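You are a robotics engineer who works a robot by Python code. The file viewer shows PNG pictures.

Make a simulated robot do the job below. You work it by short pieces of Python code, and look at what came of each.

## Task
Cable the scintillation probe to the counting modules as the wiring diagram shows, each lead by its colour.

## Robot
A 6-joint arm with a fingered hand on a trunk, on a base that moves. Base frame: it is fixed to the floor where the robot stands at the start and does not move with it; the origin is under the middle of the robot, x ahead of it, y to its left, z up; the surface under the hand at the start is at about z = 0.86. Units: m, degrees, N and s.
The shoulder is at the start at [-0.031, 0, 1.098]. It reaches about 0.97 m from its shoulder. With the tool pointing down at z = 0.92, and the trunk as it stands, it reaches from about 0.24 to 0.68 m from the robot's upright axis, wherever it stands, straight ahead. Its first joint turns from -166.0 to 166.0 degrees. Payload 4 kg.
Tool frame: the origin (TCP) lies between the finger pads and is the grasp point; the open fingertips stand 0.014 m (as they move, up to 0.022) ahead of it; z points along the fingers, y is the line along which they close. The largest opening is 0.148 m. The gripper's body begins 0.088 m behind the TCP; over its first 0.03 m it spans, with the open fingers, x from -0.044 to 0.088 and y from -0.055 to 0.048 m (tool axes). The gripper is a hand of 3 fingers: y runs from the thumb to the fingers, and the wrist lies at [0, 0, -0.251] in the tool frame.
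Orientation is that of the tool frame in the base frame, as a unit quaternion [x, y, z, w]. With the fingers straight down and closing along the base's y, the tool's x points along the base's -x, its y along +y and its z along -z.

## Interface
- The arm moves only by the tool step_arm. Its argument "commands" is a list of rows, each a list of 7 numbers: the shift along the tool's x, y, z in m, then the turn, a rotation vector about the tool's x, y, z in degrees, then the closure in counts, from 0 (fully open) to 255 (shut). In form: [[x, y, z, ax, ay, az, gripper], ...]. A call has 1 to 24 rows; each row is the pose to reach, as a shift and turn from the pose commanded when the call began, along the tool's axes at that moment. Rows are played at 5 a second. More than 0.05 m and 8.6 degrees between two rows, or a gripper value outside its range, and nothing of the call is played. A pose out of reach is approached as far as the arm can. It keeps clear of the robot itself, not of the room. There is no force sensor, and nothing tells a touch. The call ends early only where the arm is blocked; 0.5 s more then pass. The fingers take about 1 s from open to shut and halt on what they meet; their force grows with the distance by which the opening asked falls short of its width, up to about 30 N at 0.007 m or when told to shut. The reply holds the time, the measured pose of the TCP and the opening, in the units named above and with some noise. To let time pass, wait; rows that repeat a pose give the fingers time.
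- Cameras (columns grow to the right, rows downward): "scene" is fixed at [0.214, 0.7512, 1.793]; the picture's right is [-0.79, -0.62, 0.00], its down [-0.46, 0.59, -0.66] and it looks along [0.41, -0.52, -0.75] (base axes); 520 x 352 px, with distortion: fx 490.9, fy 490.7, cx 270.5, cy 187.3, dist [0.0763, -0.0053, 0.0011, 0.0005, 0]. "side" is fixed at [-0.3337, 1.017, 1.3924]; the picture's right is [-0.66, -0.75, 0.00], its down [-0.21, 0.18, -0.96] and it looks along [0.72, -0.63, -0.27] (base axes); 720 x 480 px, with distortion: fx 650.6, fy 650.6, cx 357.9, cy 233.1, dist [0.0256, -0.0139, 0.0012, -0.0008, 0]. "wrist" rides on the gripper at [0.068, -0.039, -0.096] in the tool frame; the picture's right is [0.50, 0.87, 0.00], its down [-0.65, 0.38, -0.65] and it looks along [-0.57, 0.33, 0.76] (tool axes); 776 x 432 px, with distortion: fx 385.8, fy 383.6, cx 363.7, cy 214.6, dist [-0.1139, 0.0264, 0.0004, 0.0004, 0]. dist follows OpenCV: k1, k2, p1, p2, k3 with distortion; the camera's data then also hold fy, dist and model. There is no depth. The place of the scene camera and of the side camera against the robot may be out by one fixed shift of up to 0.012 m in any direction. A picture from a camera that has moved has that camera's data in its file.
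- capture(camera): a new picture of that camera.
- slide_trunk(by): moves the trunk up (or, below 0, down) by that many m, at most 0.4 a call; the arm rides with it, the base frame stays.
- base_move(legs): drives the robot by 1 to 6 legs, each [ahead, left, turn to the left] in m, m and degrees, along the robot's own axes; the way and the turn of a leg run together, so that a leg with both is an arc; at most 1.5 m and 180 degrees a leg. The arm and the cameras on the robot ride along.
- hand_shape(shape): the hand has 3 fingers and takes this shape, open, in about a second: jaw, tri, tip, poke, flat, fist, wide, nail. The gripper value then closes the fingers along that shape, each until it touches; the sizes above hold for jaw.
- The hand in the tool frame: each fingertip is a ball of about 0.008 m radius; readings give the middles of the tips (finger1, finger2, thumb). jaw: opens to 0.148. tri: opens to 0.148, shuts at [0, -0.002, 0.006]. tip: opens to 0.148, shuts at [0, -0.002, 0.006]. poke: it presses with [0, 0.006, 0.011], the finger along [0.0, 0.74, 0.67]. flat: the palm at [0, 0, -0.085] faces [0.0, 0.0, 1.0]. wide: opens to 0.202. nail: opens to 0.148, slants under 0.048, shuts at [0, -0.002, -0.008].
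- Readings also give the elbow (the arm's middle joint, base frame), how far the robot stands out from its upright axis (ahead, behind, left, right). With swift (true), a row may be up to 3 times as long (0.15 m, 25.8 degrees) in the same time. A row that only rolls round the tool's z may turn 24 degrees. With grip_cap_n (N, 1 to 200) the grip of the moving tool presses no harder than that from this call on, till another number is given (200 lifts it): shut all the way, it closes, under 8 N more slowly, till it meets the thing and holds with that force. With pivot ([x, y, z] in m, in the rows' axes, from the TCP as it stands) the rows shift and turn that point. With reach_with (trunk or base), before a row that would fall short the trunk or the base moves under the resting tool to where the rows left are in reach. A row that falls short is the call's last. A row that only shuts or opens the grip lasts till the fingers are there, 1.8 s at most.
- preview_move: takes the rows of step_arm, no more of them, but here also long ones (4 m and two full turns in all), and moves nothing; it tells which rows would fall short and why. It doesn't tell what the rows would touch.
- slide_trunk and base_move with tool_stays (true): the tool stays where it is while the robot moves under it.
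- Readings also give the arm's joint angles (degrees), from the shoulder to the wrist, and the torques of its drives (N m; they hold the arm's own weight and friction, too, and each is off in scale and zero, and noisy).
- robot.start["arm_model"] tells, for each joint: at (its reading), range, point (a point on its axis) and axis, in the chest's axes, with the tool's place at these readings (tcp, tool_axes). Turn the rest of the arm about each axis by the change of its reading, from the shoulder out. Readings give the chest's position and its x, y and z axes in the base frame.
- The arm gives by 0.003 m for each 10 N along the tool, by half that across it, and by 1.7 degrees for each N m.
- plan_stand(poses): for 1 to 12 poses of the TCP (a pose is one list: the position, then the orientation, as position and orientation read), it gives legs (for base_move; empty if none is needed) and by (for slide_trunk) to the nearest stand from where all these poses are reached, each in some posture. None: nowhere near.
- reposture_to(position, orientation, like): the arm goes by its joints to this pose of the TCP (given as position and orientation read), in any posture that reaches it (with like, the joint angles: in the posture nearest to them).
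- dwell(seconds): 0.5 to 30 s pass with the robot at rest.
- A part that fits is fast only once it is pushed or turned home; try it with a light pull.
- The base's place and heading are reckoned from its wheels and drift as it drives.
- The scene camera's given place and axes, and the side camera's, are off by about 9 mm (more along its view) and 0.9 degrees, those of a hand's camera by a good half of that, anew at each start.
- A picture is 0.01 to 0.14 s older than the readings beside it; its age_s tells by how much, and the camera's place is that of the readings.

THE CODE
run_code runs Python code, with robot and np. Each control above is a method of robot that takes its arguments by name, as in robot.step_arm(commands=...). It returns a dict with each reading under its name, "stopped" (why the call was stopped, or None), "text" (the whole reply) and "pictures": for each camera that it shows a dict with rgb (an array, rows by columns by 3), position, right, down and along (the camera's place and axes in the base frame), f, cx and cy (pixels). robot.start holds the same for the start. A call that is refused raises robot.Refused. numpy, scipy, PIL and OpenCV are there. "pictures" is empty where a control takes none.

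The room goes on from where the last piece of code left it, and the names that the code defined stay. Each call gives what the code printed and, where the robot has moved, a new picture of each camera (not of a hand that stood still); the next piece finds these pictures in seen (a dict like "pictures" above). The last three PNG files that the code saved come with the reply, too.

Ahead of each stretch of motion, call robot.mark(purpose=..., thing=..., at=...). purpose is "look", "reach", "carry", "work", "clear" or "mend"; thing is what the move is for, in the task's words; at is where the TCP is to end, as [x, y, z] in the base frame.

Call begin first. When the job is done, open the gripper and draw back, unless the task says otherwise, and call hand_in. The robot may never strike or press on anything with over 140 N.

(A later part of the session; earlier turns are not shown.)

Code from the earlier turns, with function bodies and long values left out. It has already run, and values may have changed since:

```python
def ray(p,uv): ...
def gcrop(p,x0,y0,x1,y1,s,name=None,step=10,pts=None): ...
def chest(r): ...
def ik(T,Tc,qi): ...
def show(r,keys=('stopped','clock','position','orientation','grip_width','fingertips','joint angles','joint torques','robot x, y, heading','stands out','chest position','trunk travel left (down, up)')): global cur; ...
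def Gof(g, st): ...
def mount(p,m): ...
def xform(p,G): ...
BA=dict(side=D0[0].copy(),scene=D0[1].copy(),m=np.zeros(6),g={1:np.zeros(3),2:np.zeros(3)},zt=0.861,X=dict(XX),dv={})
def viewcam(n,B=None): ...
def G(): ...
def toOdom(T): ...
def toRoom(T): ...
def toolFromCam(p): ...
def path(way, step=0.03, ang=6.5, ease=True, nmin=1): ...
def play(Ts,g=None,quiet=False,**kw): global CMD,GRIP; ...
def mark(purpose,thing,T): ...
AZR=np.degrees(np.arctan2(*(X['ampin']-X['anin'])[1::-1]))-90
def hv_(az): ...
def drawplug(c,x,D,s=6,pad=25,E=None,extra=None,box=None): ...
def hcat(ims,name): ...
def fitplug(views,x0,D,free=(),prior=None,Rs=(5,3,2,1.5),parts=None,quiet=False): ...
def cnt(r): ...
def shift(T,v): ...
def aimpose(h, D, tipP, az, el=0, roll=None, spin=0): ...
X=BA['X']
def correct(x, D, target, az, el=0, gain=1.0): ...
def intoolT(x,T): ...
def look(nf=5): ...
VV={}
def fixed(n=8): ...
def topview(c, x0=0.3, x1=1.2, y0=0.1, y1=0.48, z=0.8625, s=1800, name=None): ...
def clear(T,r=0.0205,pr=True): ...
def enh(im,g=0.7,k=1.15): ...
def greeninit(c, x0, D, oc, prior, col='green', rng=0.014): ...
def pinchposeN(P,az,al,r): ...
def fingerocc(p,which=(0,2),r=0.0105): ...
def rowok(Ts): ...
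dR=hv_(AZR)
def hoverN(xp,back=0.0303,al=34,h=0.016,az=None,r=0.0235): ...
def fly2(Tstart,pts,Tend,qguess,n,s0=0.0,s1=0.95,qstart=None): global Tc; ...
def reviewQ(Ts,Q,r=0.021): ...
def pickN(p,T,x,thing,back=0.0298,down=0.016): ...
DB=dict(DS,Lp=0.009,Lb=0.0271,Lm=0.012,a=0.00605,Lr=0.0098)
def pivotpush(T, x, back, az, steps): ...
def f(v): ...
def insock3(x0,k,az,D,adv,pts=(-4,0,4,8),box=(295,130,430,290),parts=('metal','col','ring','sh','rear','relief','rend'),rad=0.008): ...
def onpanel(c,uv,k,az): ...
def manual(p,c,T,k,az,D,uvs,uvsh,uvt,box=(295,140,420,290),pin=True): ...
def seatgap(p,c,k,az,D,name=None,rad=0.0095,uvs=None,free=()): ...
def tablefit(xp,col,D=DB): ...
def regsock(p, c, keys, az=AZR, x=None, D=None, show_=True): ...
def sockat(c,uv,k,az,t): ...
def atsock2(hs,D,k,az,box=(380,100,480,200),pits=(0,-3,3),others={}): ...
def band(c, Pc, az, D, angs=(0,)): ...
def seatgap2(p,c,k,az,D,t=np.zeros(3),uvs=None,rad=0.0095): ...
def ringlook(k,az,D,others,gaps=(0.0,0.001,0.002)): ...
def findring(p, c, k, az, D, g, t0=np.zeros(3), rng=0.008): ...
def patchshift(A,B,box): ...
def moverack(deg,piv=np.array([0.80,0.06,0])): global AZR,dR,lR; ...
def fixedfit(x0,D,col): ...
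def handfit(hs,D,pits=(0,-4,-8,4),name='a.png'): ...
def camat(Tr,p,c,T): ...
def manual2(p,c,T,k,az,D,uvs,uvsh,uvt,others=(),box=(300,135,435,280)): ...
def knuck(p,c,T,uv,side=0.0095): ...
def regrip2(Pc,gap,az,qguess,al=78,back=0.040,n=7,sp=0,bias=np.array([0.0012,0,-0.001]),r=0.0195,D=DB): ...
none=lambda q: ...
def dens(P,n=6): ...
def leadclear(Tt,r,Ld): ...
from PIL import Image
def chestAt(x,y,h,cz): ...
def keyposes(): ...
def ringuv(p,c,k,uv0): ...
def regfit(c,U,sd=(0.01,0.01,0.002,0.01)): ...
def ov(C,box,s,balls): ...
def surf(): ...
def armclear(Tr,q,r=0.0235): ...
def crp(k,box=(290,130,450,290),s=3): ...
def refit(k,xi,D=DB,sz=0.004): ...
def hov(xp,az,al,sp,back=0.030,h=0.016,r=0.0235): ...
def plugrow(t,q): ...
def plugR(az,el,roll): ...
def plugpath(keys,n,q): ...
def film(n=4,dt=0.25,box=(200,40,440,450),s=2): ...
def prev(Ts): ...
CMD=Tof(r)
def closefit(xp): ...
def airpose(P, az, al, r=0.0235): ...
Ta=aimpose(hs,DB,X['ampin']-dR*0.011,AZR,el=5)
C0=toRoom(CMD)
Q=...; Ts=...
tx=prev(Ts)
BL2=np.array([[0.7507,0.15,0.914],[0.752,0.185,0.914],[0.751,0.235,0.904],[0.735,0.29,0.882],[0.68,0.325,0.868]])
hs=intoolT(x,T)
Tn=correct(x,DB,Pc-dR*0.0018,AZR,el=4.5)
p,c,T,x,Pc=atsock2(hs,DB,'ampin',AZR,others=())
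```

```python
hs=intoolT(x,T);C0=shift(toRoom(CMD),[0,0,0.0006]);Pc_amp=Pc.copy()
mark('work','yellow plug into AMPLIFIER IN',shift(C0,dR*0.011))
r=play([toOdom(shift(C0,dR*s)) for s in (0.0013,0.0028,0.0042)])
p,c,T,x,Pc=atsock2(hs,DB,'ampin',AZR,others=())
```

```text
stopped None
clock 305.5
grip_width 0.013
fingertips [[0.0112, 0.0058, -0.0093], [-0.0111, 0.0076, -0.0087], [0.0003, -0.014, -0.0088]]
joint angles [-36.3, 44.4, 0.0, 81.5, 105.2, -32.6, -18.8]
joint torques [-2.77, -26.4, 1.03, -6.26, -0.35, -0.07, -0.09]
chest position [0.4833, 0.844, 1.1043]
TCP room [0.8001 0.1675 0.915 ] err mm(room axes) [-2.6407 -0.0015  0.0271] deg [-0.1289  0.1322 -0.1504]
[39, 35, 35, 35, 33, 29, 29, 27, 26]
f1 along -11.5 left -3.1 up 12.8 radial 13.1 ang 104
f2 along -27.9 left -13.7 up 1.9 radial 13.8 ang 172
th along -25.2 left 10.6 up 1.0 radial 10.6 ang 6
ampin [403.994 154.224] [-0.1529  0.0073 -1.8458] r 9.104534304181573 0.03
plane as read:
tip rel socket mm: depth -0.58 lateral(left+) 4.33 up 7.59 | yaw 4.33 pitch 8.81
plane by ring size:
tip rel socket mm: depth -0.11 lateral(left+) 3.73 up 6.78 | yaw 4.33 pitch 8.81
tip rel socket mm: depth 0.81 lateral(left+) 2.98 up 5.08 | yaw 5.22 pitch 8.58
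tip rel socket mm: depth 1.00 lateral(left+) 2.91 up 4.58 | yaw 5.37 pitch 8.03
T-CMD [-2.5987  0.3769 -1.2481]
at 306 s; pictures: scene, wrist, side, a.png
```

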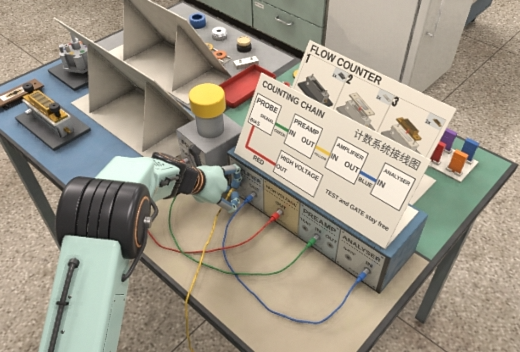

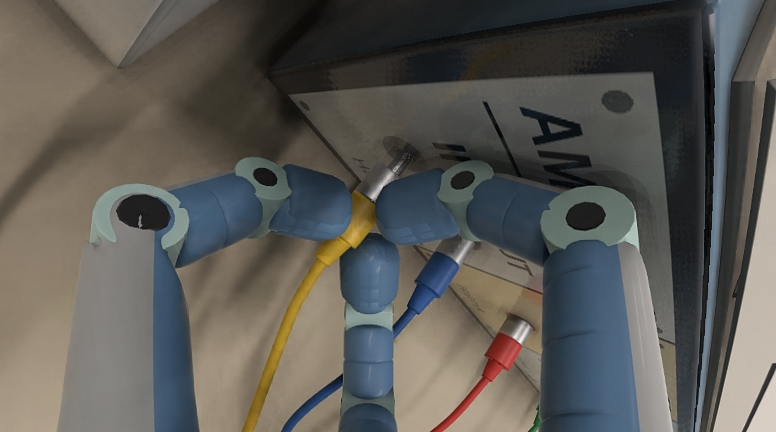

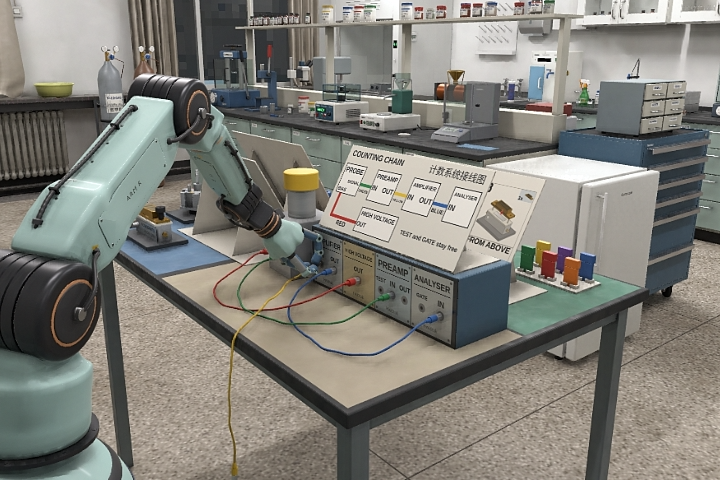

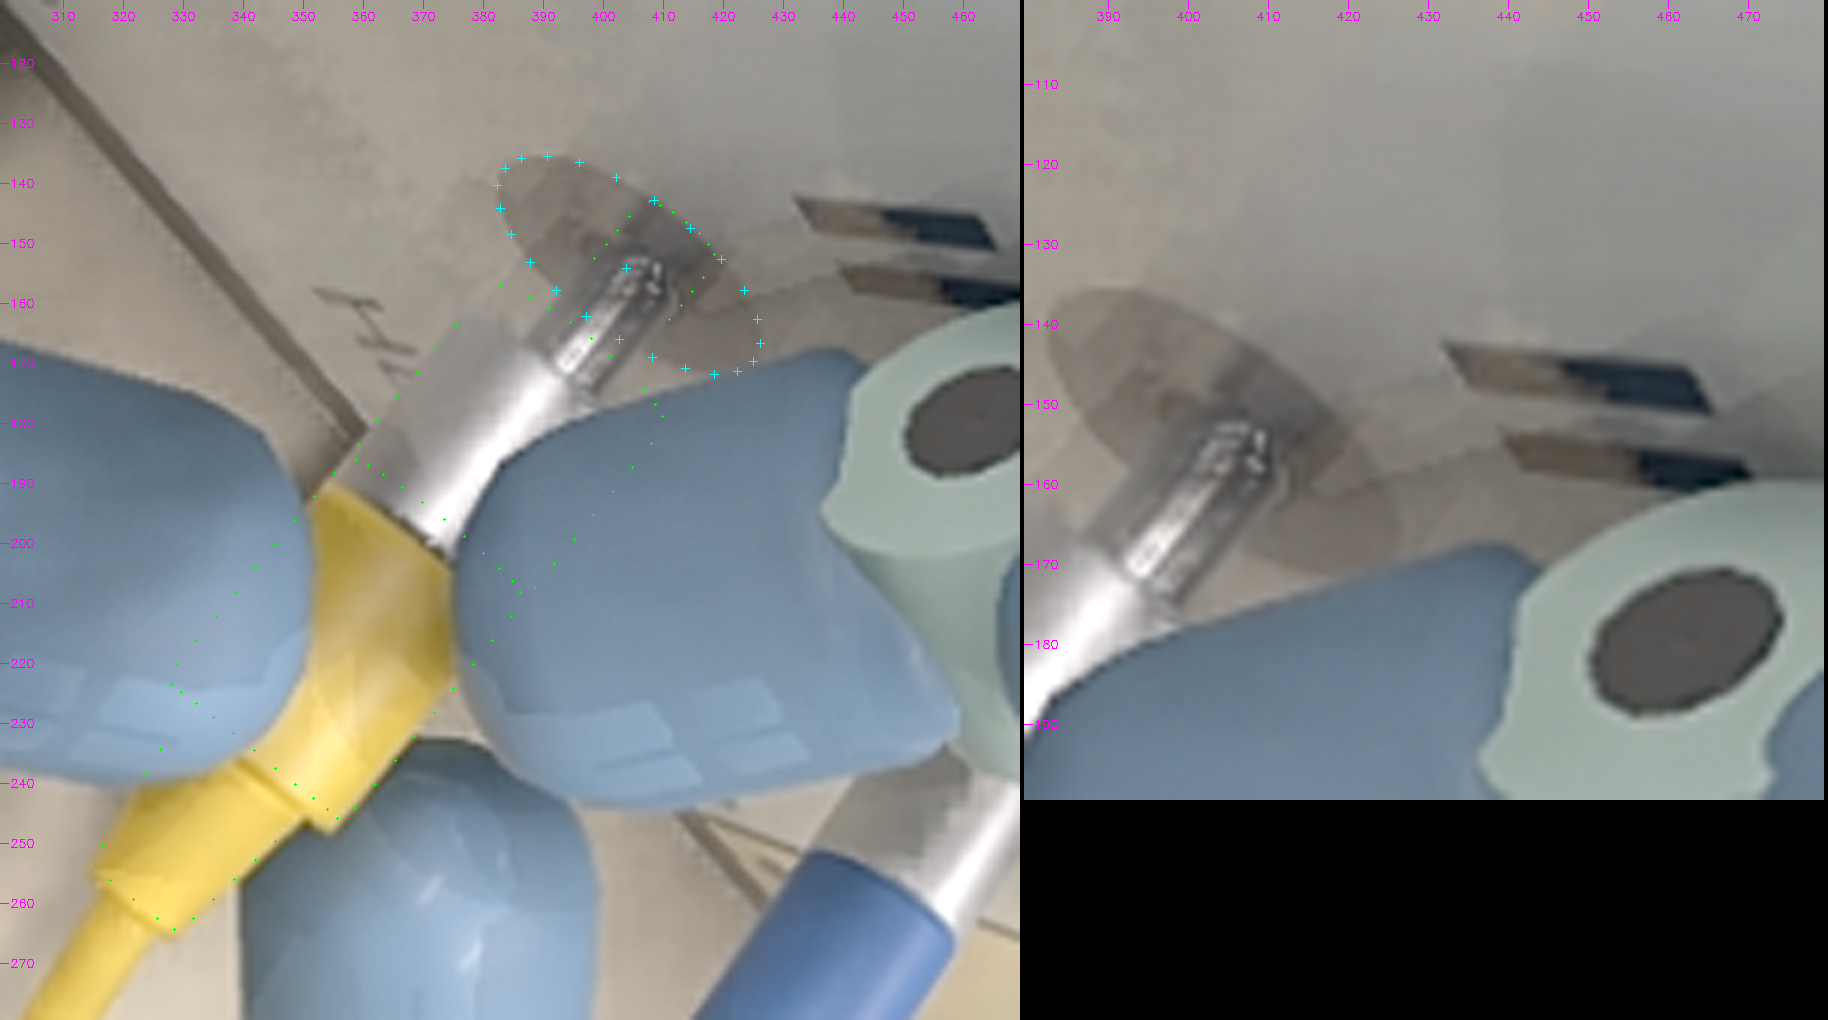

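```python
r=play([toOdom(shift(C0,dR*s)) for s in (0.0047,0.0058,0.0075,0.009)],cnt(0.0085),grip_cap_n=22)
p,c,T=look(2);p,c,T=look(12);ce=dict(c);ce['rgb']=enh(c['rgb'],0.6,1.2);Pc,uv=findring(p,c,'ampin',AZR,DB,0.006,Pc_amp-X['ampin']);print(uv,(Pc-Pc_amp)*1e3,'T-CMD',(T[:3,3]-toRoom(CMD)[:3,3])*1000)
hcat([gcrop(ce,290,125,440,285,6),gcrop(ce,365,130,435,200,12)],'a.png')
```

```text
stopped None
clock 306.9
grip_width 0.0089
fingertips [[0.0023, 0.0013, -0.0154], [-0.0074, 0.0088, -0.0099], [0.0, -0.0135, -0.0079]]
joint angles [-36.1, 44.9, 0.0, 80.4, 105.8, -32.5, -19.7]
joint torques [-2.62, -27.57, 0.99, -6.54, -0.64, -0.07, 0.04]
chest position [0.4834, 0.8442, 1.1043]
TCP room [0.7993 0.1624 0.9132] err mm(room axes) [-3.2021 -0.3639 -1.7729] deg [-0.065  -0.0343 -0.232 ]
[398.7425 164.6976] [-0.8483  0.0407 -1.1398] T-CMD [-2.3153  0.9854 -1.954 ]
at 308 s; pictures: scene, wrist, side, a.png
```

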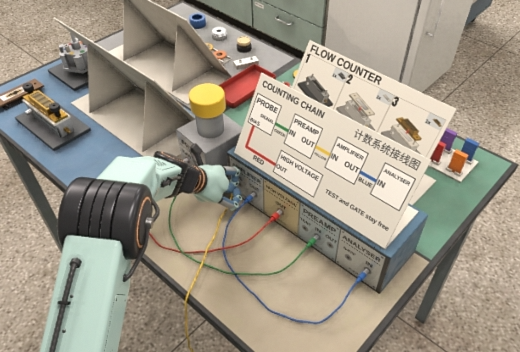

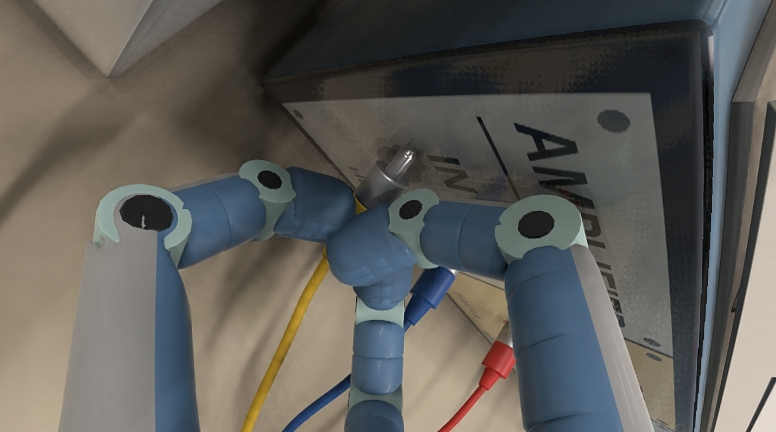

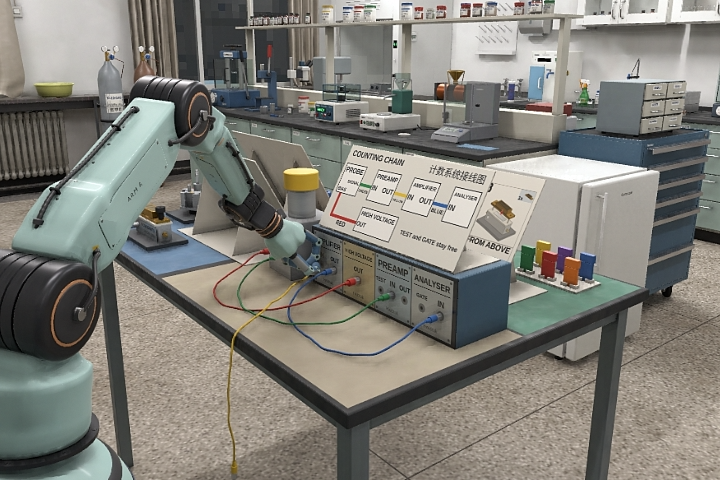

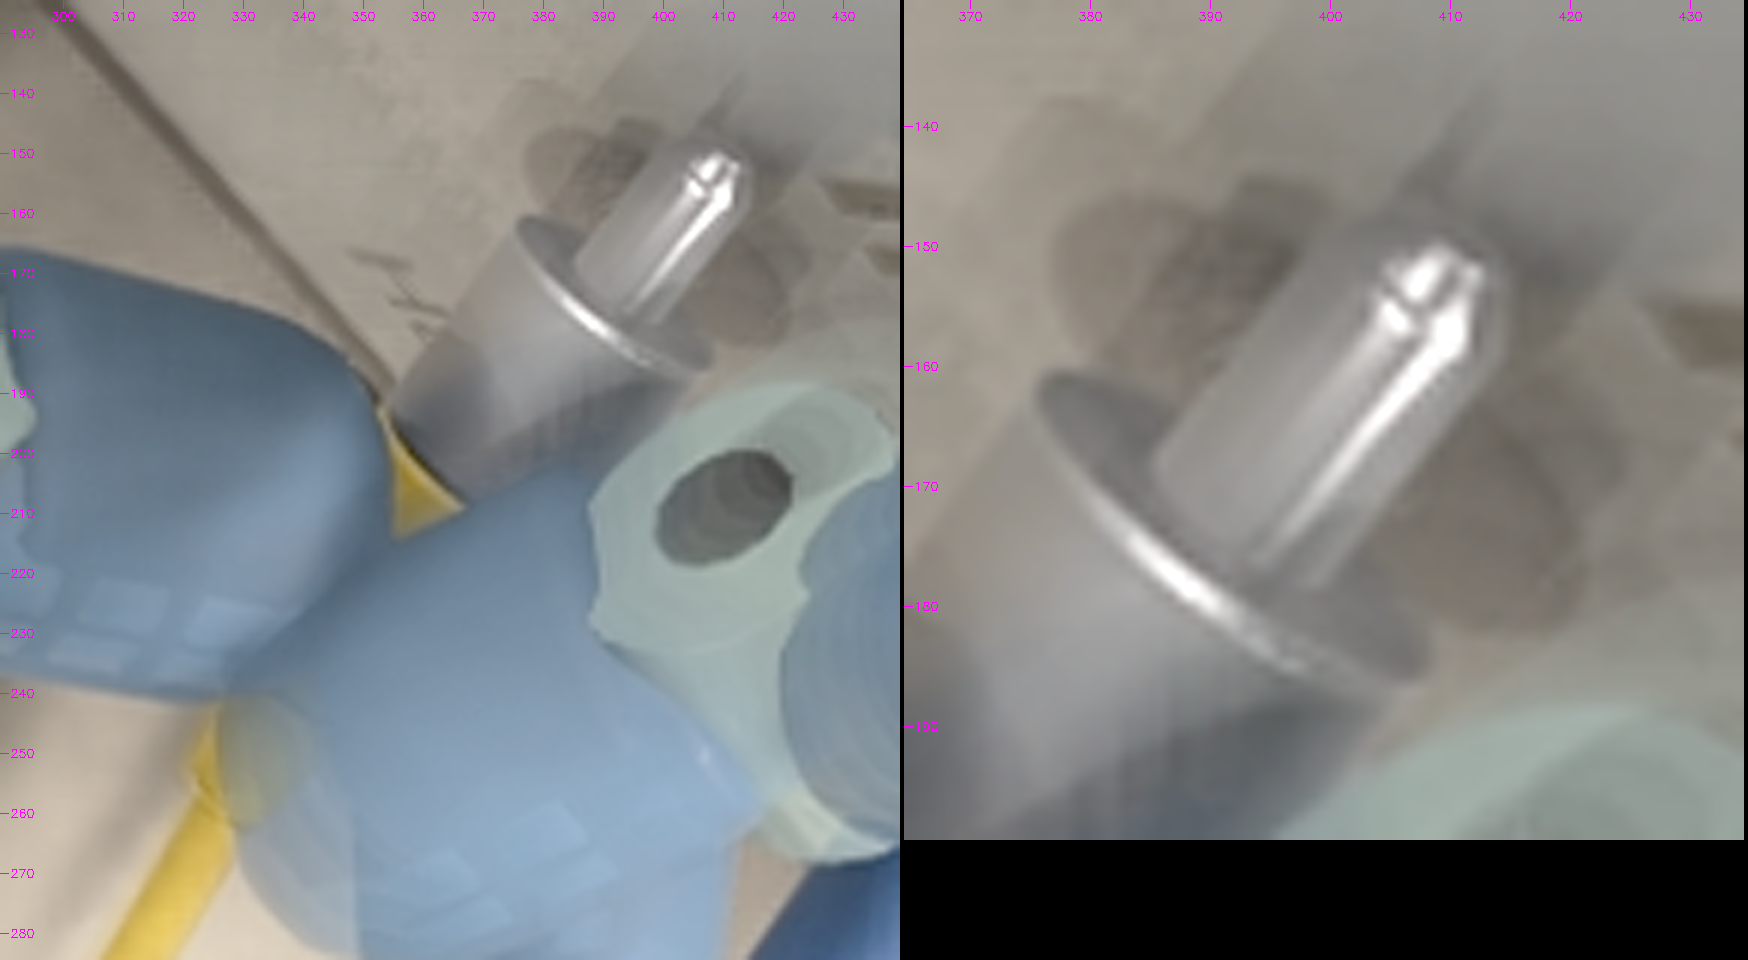

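```python
p,c,T=look(1);p,c,T=look(4);ce=dict(c);ce['rgb']=enh(c['rgb'],0.6,1.2);print(p['tips'],(T[:3,3]-toRoom(CMD)[:3,3])*1000)
sd8,sc8=fixed(4)
hcat([gcrop(ce,290,125,460,295,6),np.array(Image.fromarray(sd8['rgb']).crop((270,235,350,305)).resize((880,770),Image.LANCZOS))],'a.png')
```

```text
[[ 0.0023  0.0013 -0.0154]
 [-0.0074  0.0088 -0.0099]
 [ 0.     -0.0135 -0.0079]] [-2.3153  0.9854 -1.954 ]
at 308 s; pictures: a.png
```

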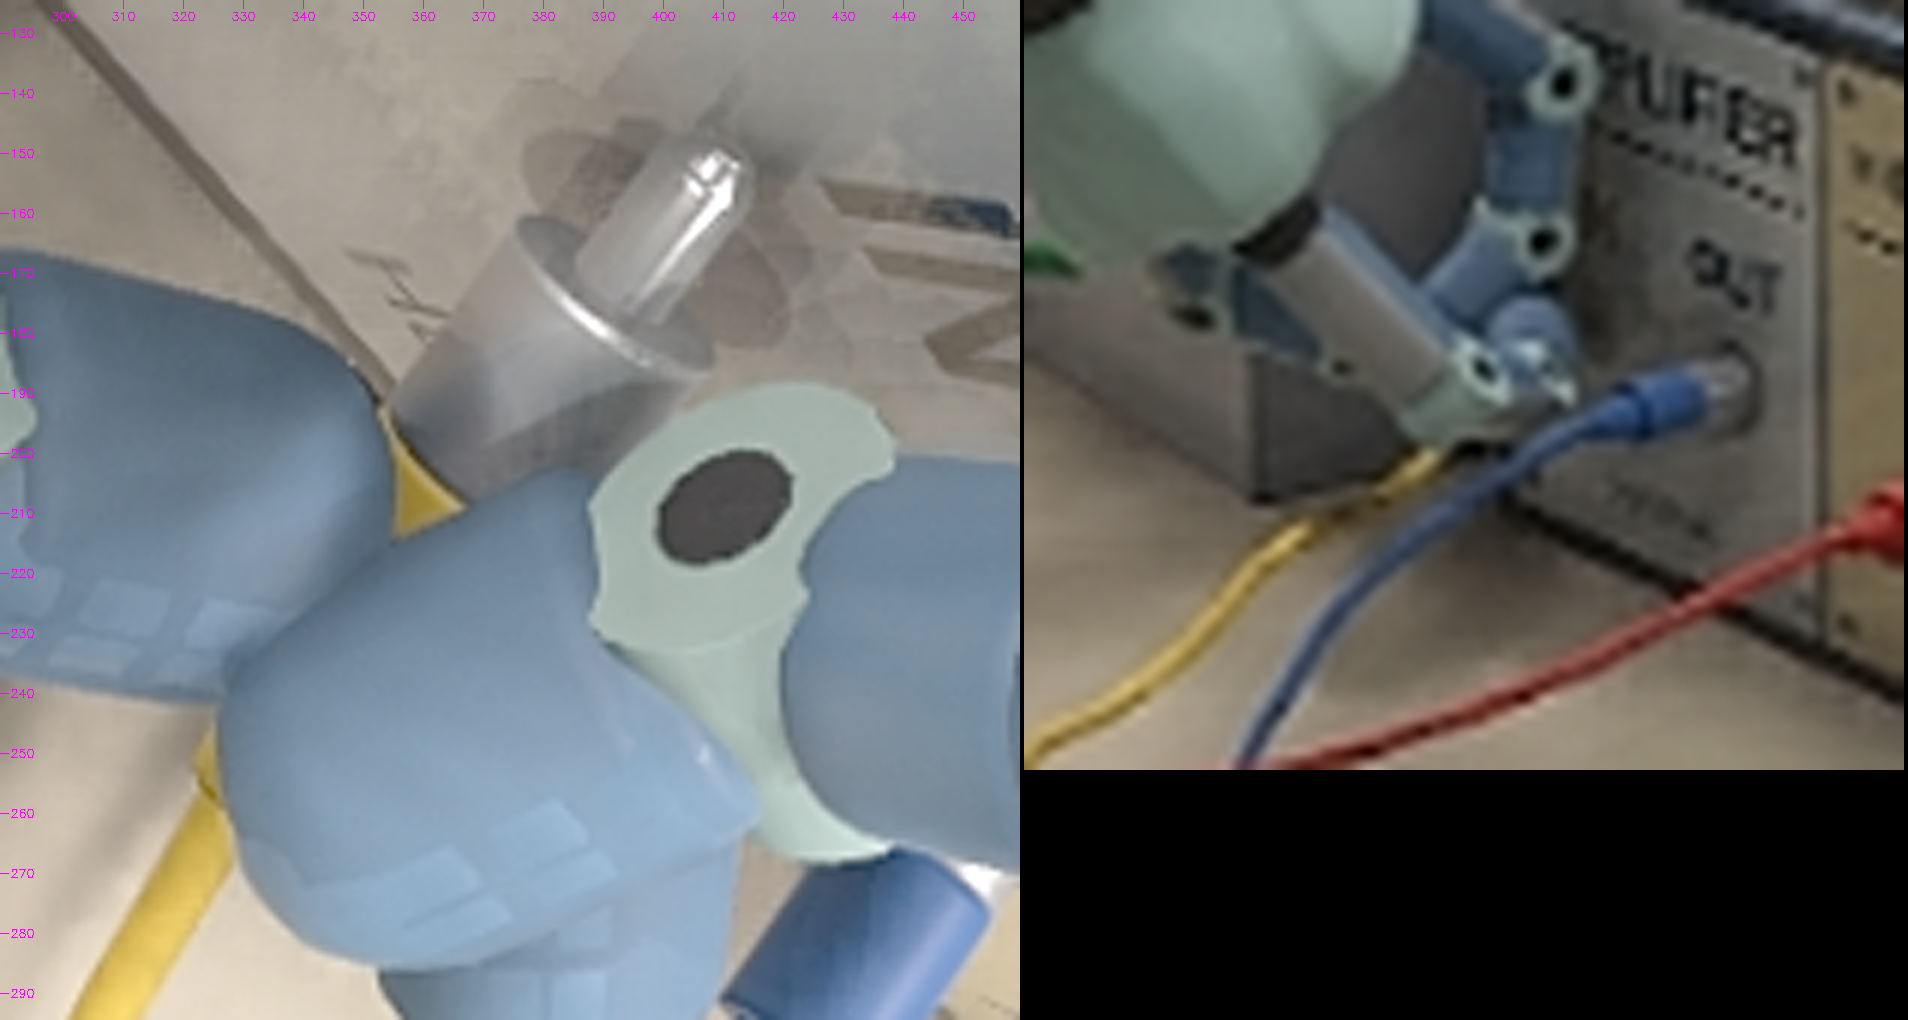

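```python
L_=[]
for k,v in VV.items():
    if v.get('kind')=='w' and 'tips' in v['p'] and int(k[1:])>125:
        Tl=Gof(BA['g'][v['st']],v['st'])@toolFromCam(v['p']);al=np.degrees(np.arccos(-Tl[2,2]))
        if 36<al<56 and Tl[1,3]<0.2 and Tl[2,3]<0.925:
            if L_ and np.allclose(L_[-1][1],Tl[:3,3],atol=2e-4): L_[-1]=(k,Tl[:3,3],al)
            else: L_.append((k,Tl[:3,3],al))
for l_ in L_: print(l_[0],np.round(l_[1],4),round(l_[2],1))
ims=[crp(l_[0],box=(365,115,445,195),s=4) for l_ in L_]
while len(ims)%6: ims.append(ims[0]*0)
Image.fromarray(np.vstack([np.hstack(ims[i:i+6]) for i in range(0,len(ims),6)])).save('a.png')
```

```text
w140 [0.4215 0.194  0.9122] 46.1
w142 [0.4211 0.1859 0.9148] 46.0
w168 [0.5595 0.1938 0.9109] 43.7
w170 [0.5561 0.1858 0.9117] 43.3
w172 [0.5555 0.1803 0.9153] 43.0
w174 [0.5559 0.1733 0.9128] 43.0
w176 [0.5547 0.1709 0.9125] 43.2
w178 [0.5547 0.1679 0.9118] 43.6
w180 [0.5567 0.1892 0.9194] 43.2
w196 [0.7528 0.1835 0.9136] 42.9
w198 [0.749  0.1738 0.912 ] 42.8
w200 [0.747  0.1676 0.9114] 42.3
w202 [0.7476 0.1641 0.9116] 42.2
w241 [0.7998 0.1793 0.9117] 40.9
w242 [0.8005 0.1798 0.9111] 41.1
w244 [0.8011 0.1727 0.9129] 43.9
w246 [0.8001 0.1679 0.9137] 43.9
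w247 [0.8003 0.1643 0.9127] 43.9
w250 [0.8002 0.1637 0.913 ] 43.9
at 308 s; pictures: a.png
```

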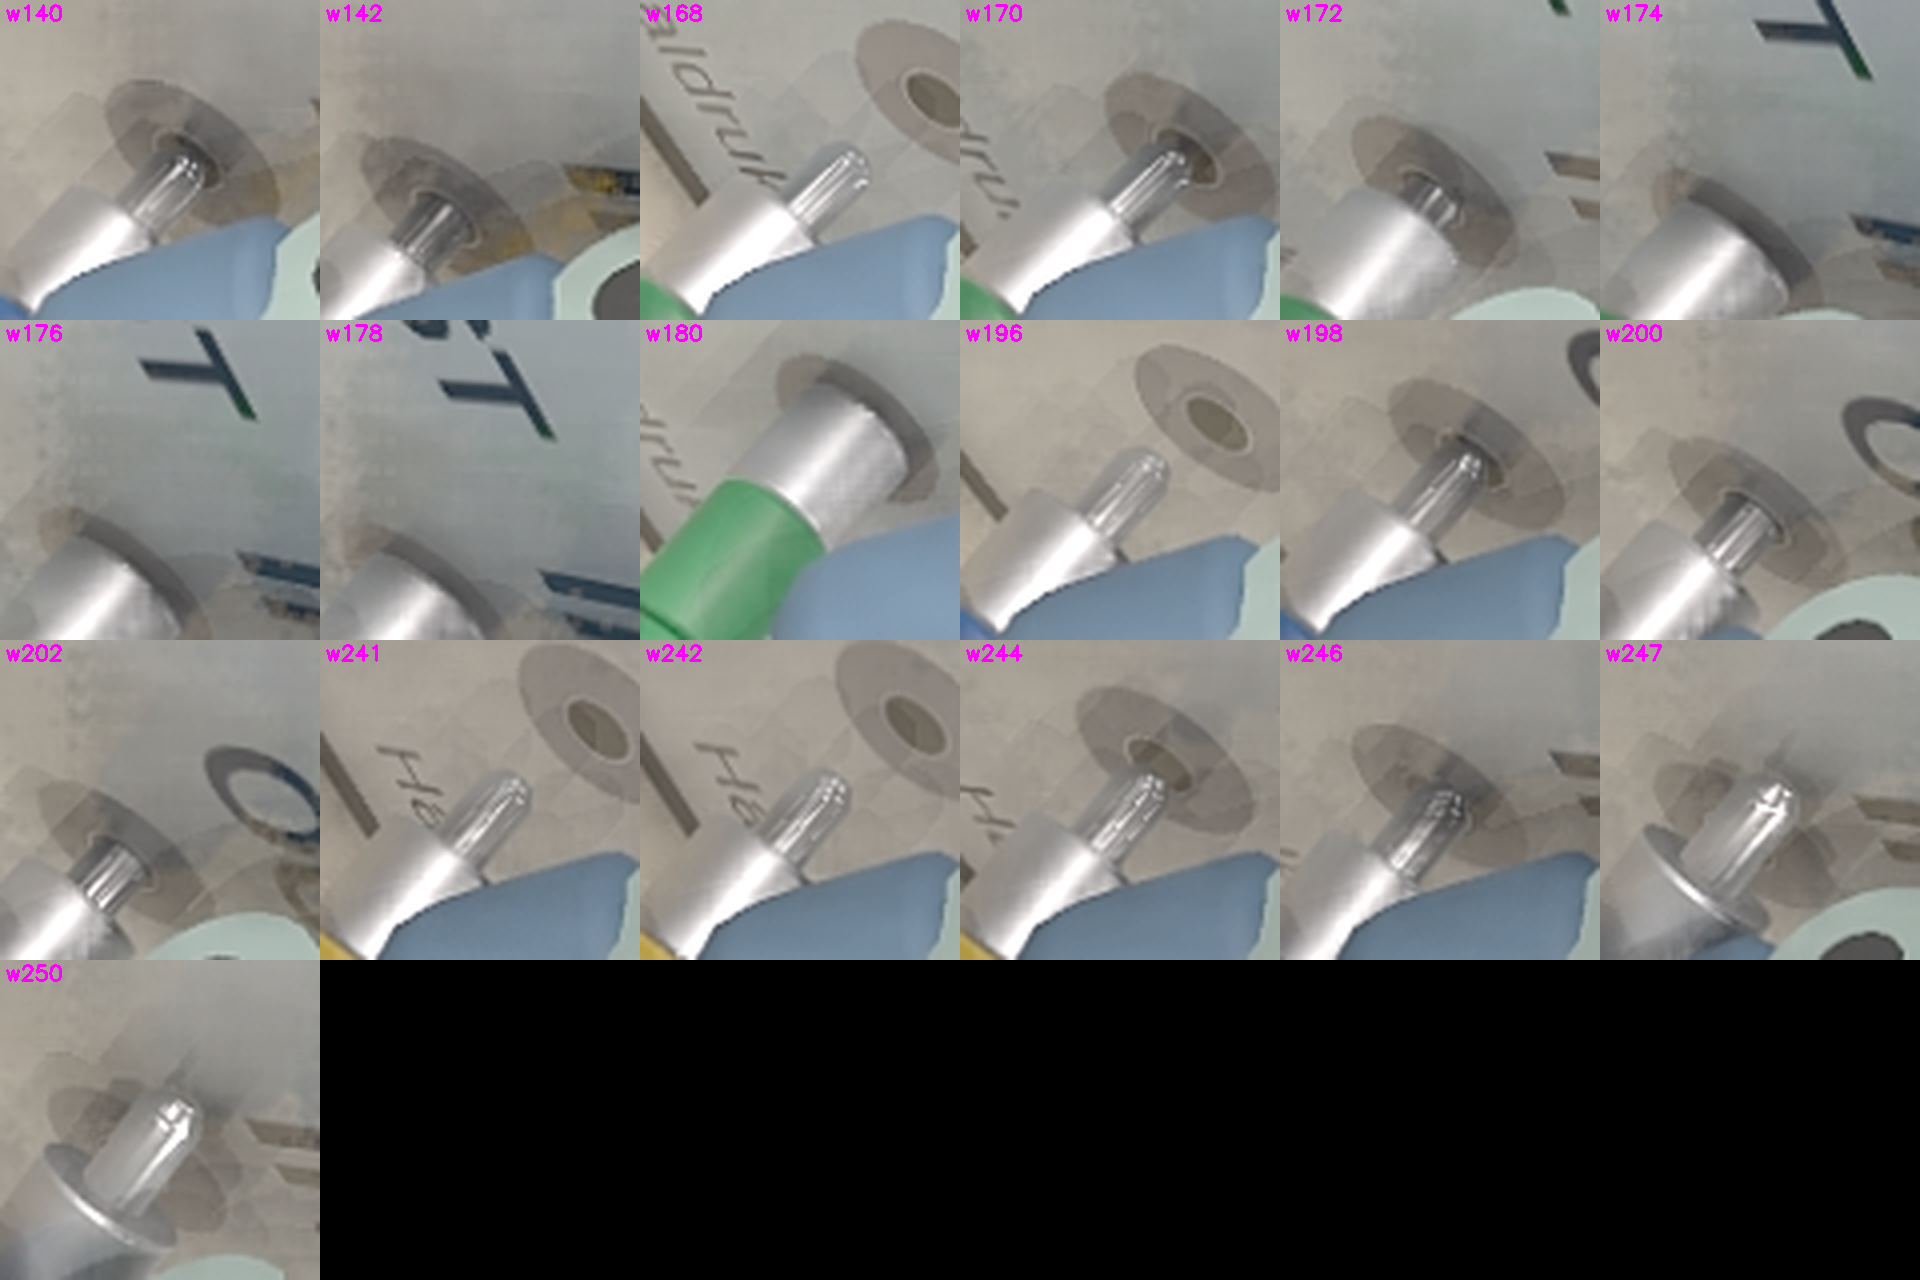

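```python
Tc=chest(cur);C0=toRoom(CMD);Pl=np.array([0.835,0.245,0.8715]);Tl=pinchposeN(Pl,-68,34,0.0135)
b1=shift(C0,-dR*0.007);b2=shift(C0,-dR*0.018+[0.001,0,0])
Ts,Q=fly2(b2,[[0.82,0.218,0.90],Tl[:3,3]+[-0.002,-0.003,0.008]],Tl,[-30,40,0,90,90,-10,-30],8,0,0.9)
Ts=[toOdom(b1),toOdom(b2)]+Ts;reviewQ(Ts[2:],Q,0.0135);rowok(Ts);print([round(leadclear(toRoom(t),0.0135,BL2)*1e3) for t in Ts],round(leadclear(Tl,0.0235,BL2)*1e3));print(prev(Ts))
```

```text
[0.806 0.187 0.914] [-37.  42.  85. 105. -31. -19.] az -95 al 43  {'rack': (22.7, 68.0)}
[0.81  0.199 0.911] [-37.  41.  87. 107. -28. -25.] az -91 al 40  {}
[0.815 0.209 0.906] [-37.  40.  89. 109. -25. -30.] az -87 al 38  {}
[0.82  0.217 0.9  ] [-36.  40.  90. 112. -21. -36.] az -82 al 37  {}
[0.826 0.224 0.893] [-36.  40.  91. 114. -18. -42.] az -77 al 36  {}
[0.833 0.229 0.884] [-35.  40.  92. 116. -14. -48.] az -72 al 35  {'table': (18.2, 70.6)}
[0.838 0.234 0.874] [-35.  41.  92. 118. -12. -52.] az -68 al 34  {'table': (8.1, 61.3)}
[0.839 0.236 0.869] [-35.  41.  92. 118. -12. -52.] az -68 al 34  {'table': (3.0, 56.7)}
max turn 5.3 max step 0.013 rows 10
[10, 12, 13, 14, 15, 17, 16, 17, 18, 20] 15
every row is in reach
at 308 s; pictures: scene, wrist, side
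```

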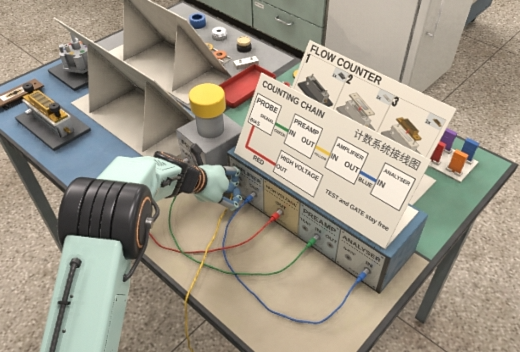

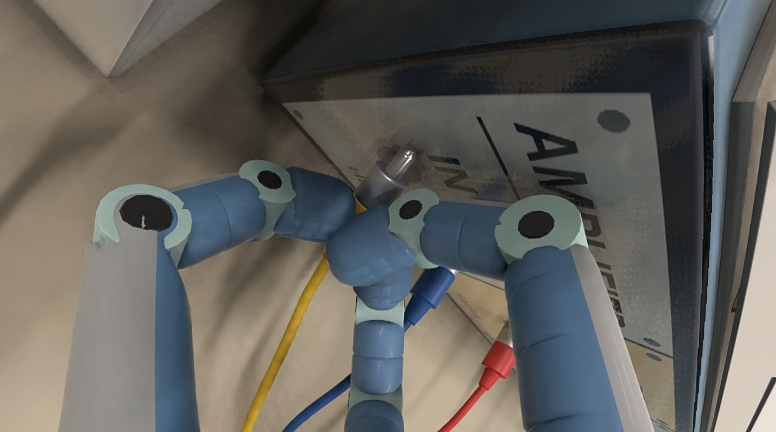

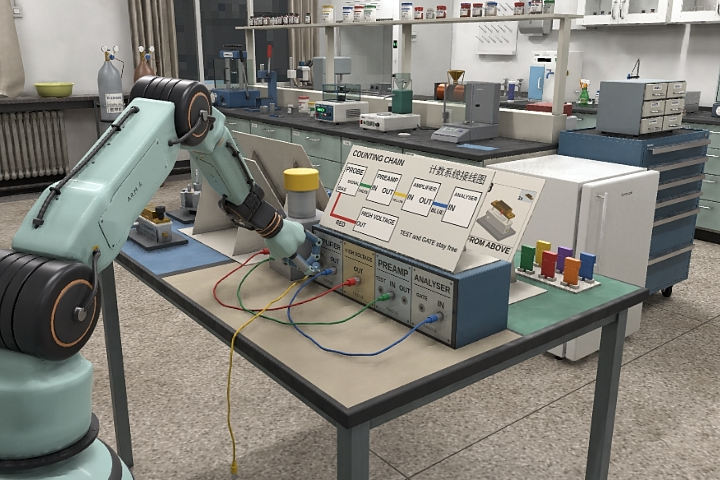

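```python
Pl=np.array([0.833,0.243,0.8735]);Tl=pinchposeN(Pl,-74,34,0.0135)
Ts,Q=fly2(b2,[[0.82,0.218,0.90],Tl[:3,3]+[-0.002,-0.003,0.008]],Tl,[-30,40,0,90,110,-15,-40],7,0,0.9);Ts=[toOdom(b1),toOdom(b2)]+Ts;print(Q[-1])
mark('mend','yellow lead, first plug',Tl);r=play(Ts)
p,c,T=look(1);p,c,T=look(4);ce=dict(c);ce['rgb']=enh(c['rgb'],0.6,1.2);hcat([gcrop(ce,280,115,470,305,5)],'a.png')
```

```text
[-35.8844  41.6724   0.      90.9402 115.4279 -15.8889 -44.0171]
stopped None
clock 309.8
grip_width 0.0088
fingertips [[0.0017, 0.0025, -0.0147], [-0.0101, 0.0087, -0.0079], [0.0001, -0.0128, -0.0091]]
joint angles [-35.7, 41.7, 0.0, 91.3, 113.5, -15.7, -42.5]
joint torques [-2.85, -25.21, 1.1, -5.22, 0.0, 0.19, -0.08]
chest position [0.4833, 0.844, 1.1043]
TCP room [0.8333 0.2323 0.8678] err mm(room axes) [-2.5062 -1.0622 -2.8423] deg [-0.2078  0.0651 -0.3674]
at 310 s; pictures: scene, wrist, side, a.png
```

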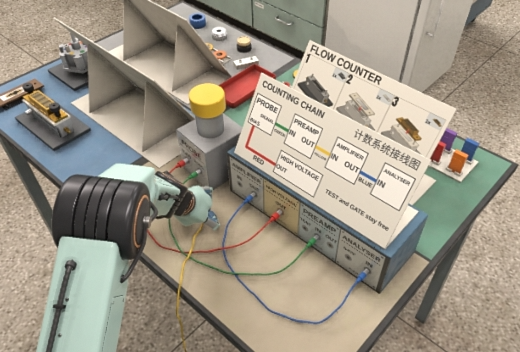

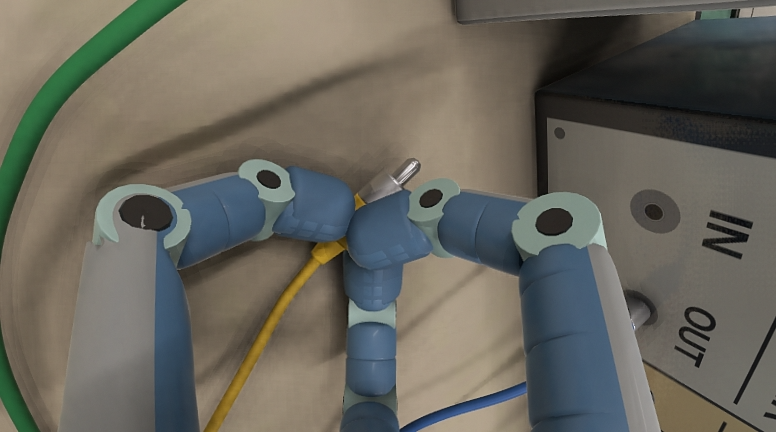

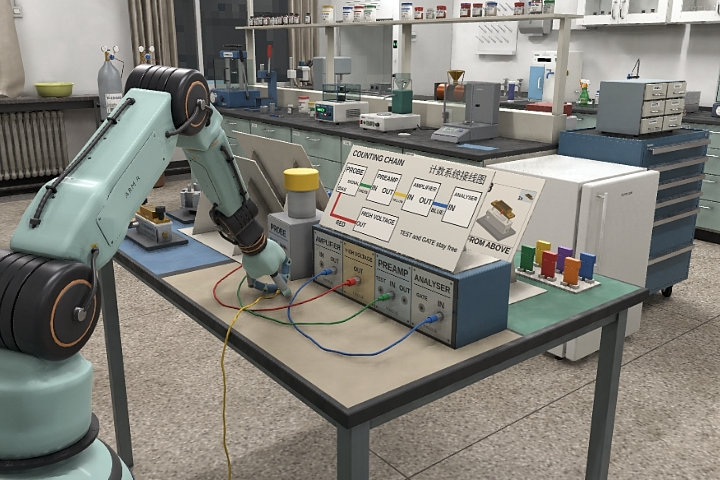

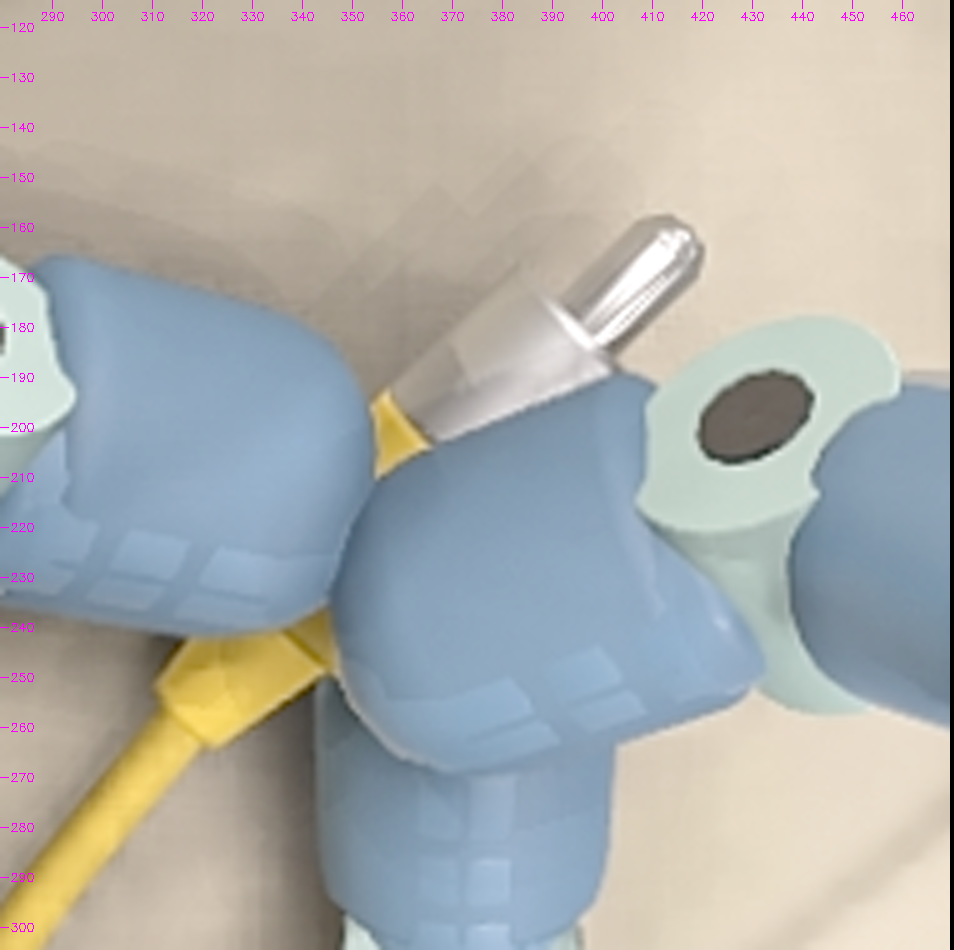

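```python
C0=toRoom(CMD);r=play([toOdom(shift(C0,[0,0,0.0005])),toOdom(shift(C0,[0.001,-0.003,0.002])),toOdom(shift(C0,[0.001,-0.003,0.002]))],[cnt(0.018),cnt(0.0235),cnt(0.0235)],grip_cap_n=5)
xg=np.r_[Pl[:2]+hv_(-74)[:2]*0.024,0.865,-72,0]
p,c,T=look(2);p,c,T=look(6);x0=greeninit(c,xg,DB,fingerocc(p),None,col='yellow',rng=0.01);print(x0)
p,c,T,x=closefit(x0)
```

```text
stopped None
clock 312.1
grip_width 0.0296
fingertips [[0.0199, 0.0123, -0.0088], [-0.0202, 0.0124, -0.0076], [-0.0002, -0.0221, -0.0087]]
joint angles [-35.6, 41.8, 0.0, 90.7, 115.3, -15.8, -44.4]
joint torques [-2.99, -25.18, 1.09, -5.01, -0.11, 0.2, 0.01]
chest position [0.4834, 0.8439, 1.1043]
TCP room [0.8328 0.2292 0.8715] err mm(room axes) [-4.0247 -1.0989 -1.1423] deg [-0.2717 -0.0622 -0.294 ]
init score 17.8
[  0.8415   0.2326   0.865  -60.       0.    ]
T-CMD [-2.6066  1.6846 -1.9216]
[[ 30.       0.8442   0.2362   0.8652 -58.3326  -0.3307]
 [ 25.       0.8465   0.2337   0.8656 -56.6879  -0.0064]
 [ 24.       0.84     0.2328   0.863  -58.6475   0.5092]
 [ 23.       0.8383   0.2322   0.8622 -64.0782   0.3846]]
pinch along -15.3 lat -7.8 height over contact 2.6 (each [2.3 3. ]) spread 39.9
f1 along 11.9 left -15.1 up 26.0 radial 30.1 ang 120
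f2 along -20.4 left -27.1 up 5.4 radial 27.7 ang 169
th along -10.3 left 11.5 up 6.3 radial 13.1 ang 29
at 313 s; pictures: scene, wrist, side, a.png
```

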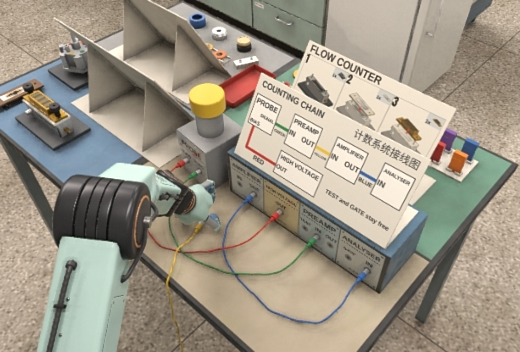

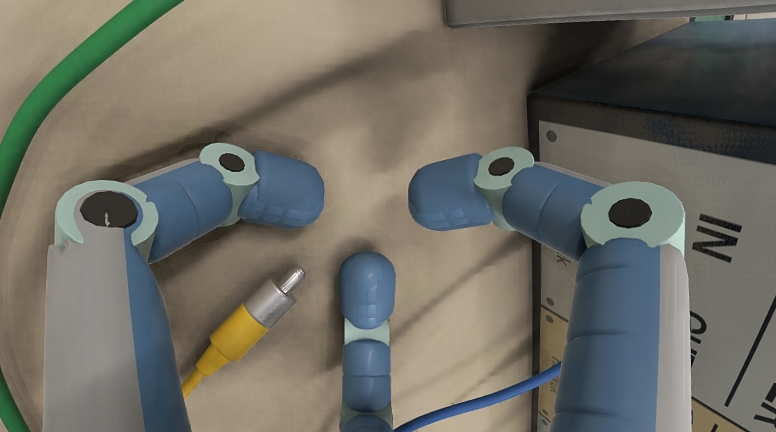

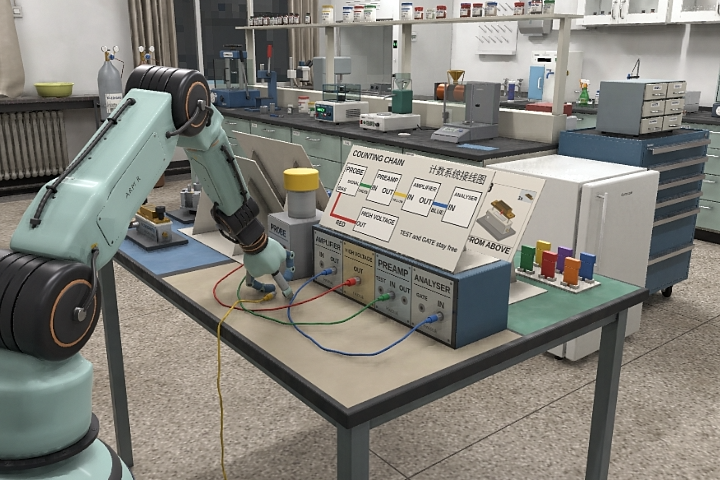

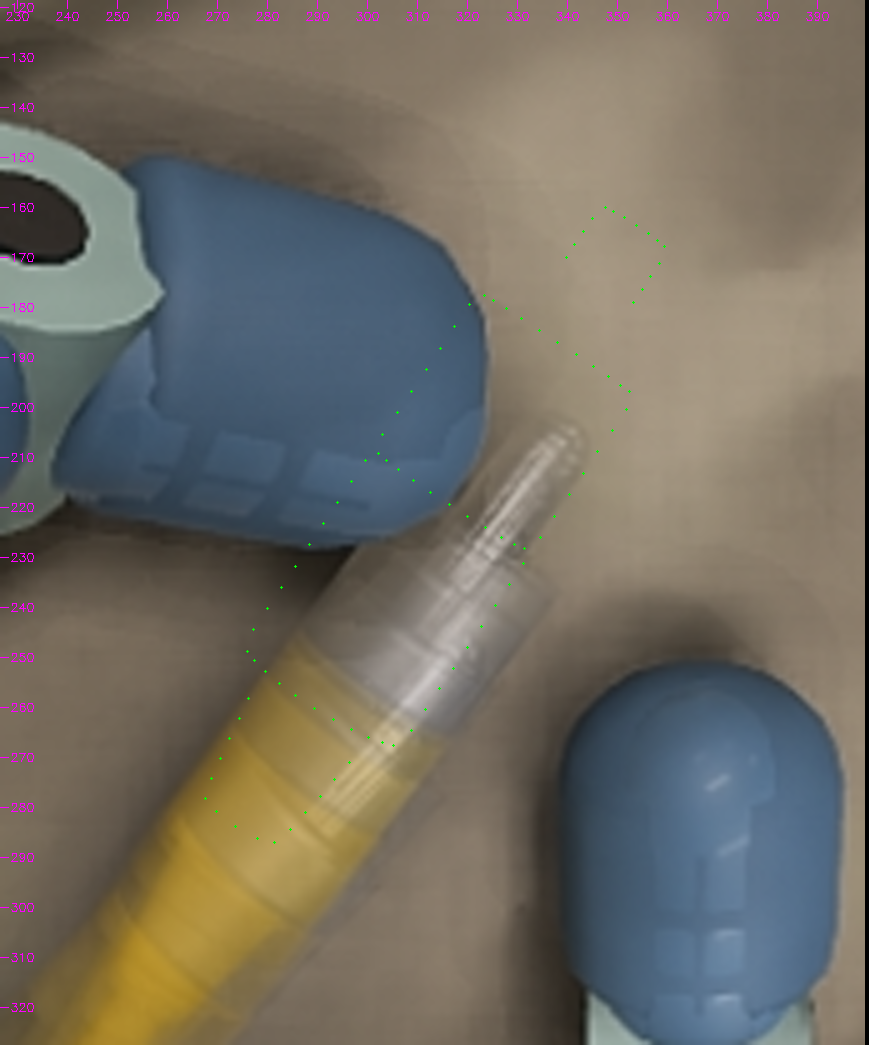

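```python
def seencam():
    pw=seen['wrist'];pp=dict(p,**{k:pw[k] for k in ('rgb','position','right','down','along')});return pp,xform(mount(pp,BA['m']),G())
pw,cw=seencam()
def onz(c,uv,z=0.865): d_=ray(c,np.array(uv,float));return c['position']+d_*(z-c['position'][2])/d_[2]
A_,B_=onz(cw,(300,272)),onz(cw,(203,376));dd=(A_-B_)/np.linalg.norm(A_-B_);print(A_,B_,np.linalg.norm(A_-B_))
xi=np.r_[A_-dd*0.009,np.degrees(np.arctan2(dd[1],dd[0])),0]
x,_,E=fitplug([(cw,fingerocc(pw))],xi,DB,prior=lambda v:[(v[2]-0.865)/0.001,v[4]/0.5],Rs=(3,2,1.5),quiet=True);print(x)
sd9=dict(viewcam('side'),rgb=seen['side']['rgb']);sc9=dict(viewcam('scene'),rgb=seen['scene']['rgb'])
hcat([drawplug(cw,x,DB,4,pad=30),topview(sc9,0.66,0.92,0.18,0.46,z=0.864,s=2500),topview(sd9,0.66,0.92,0.18,0.46,z=0.864,s=2500)],'a.png')
Tb=hoverN(x,h=0.0,back=0.0305);print(ik(toOdom(Tb),Tc,cur['joint angles']),leadclear(Tb,0.0235,BL2))
```

```text
[0.8228 0.2589 0.865 ] [0.8062 0.3032 0.865 ] 0.04735175277945054
[  0.8193   0.2667   0.8638 -72.3343  -0.8562]
(array([-36.5137,  36.3945,   0.    , 103.4903,  88.4441, -13.8178, -17.0467]), np.float64(8.497310051342511e-05)) 0.015061897986113527
at 313 s; pictures: a.png
```

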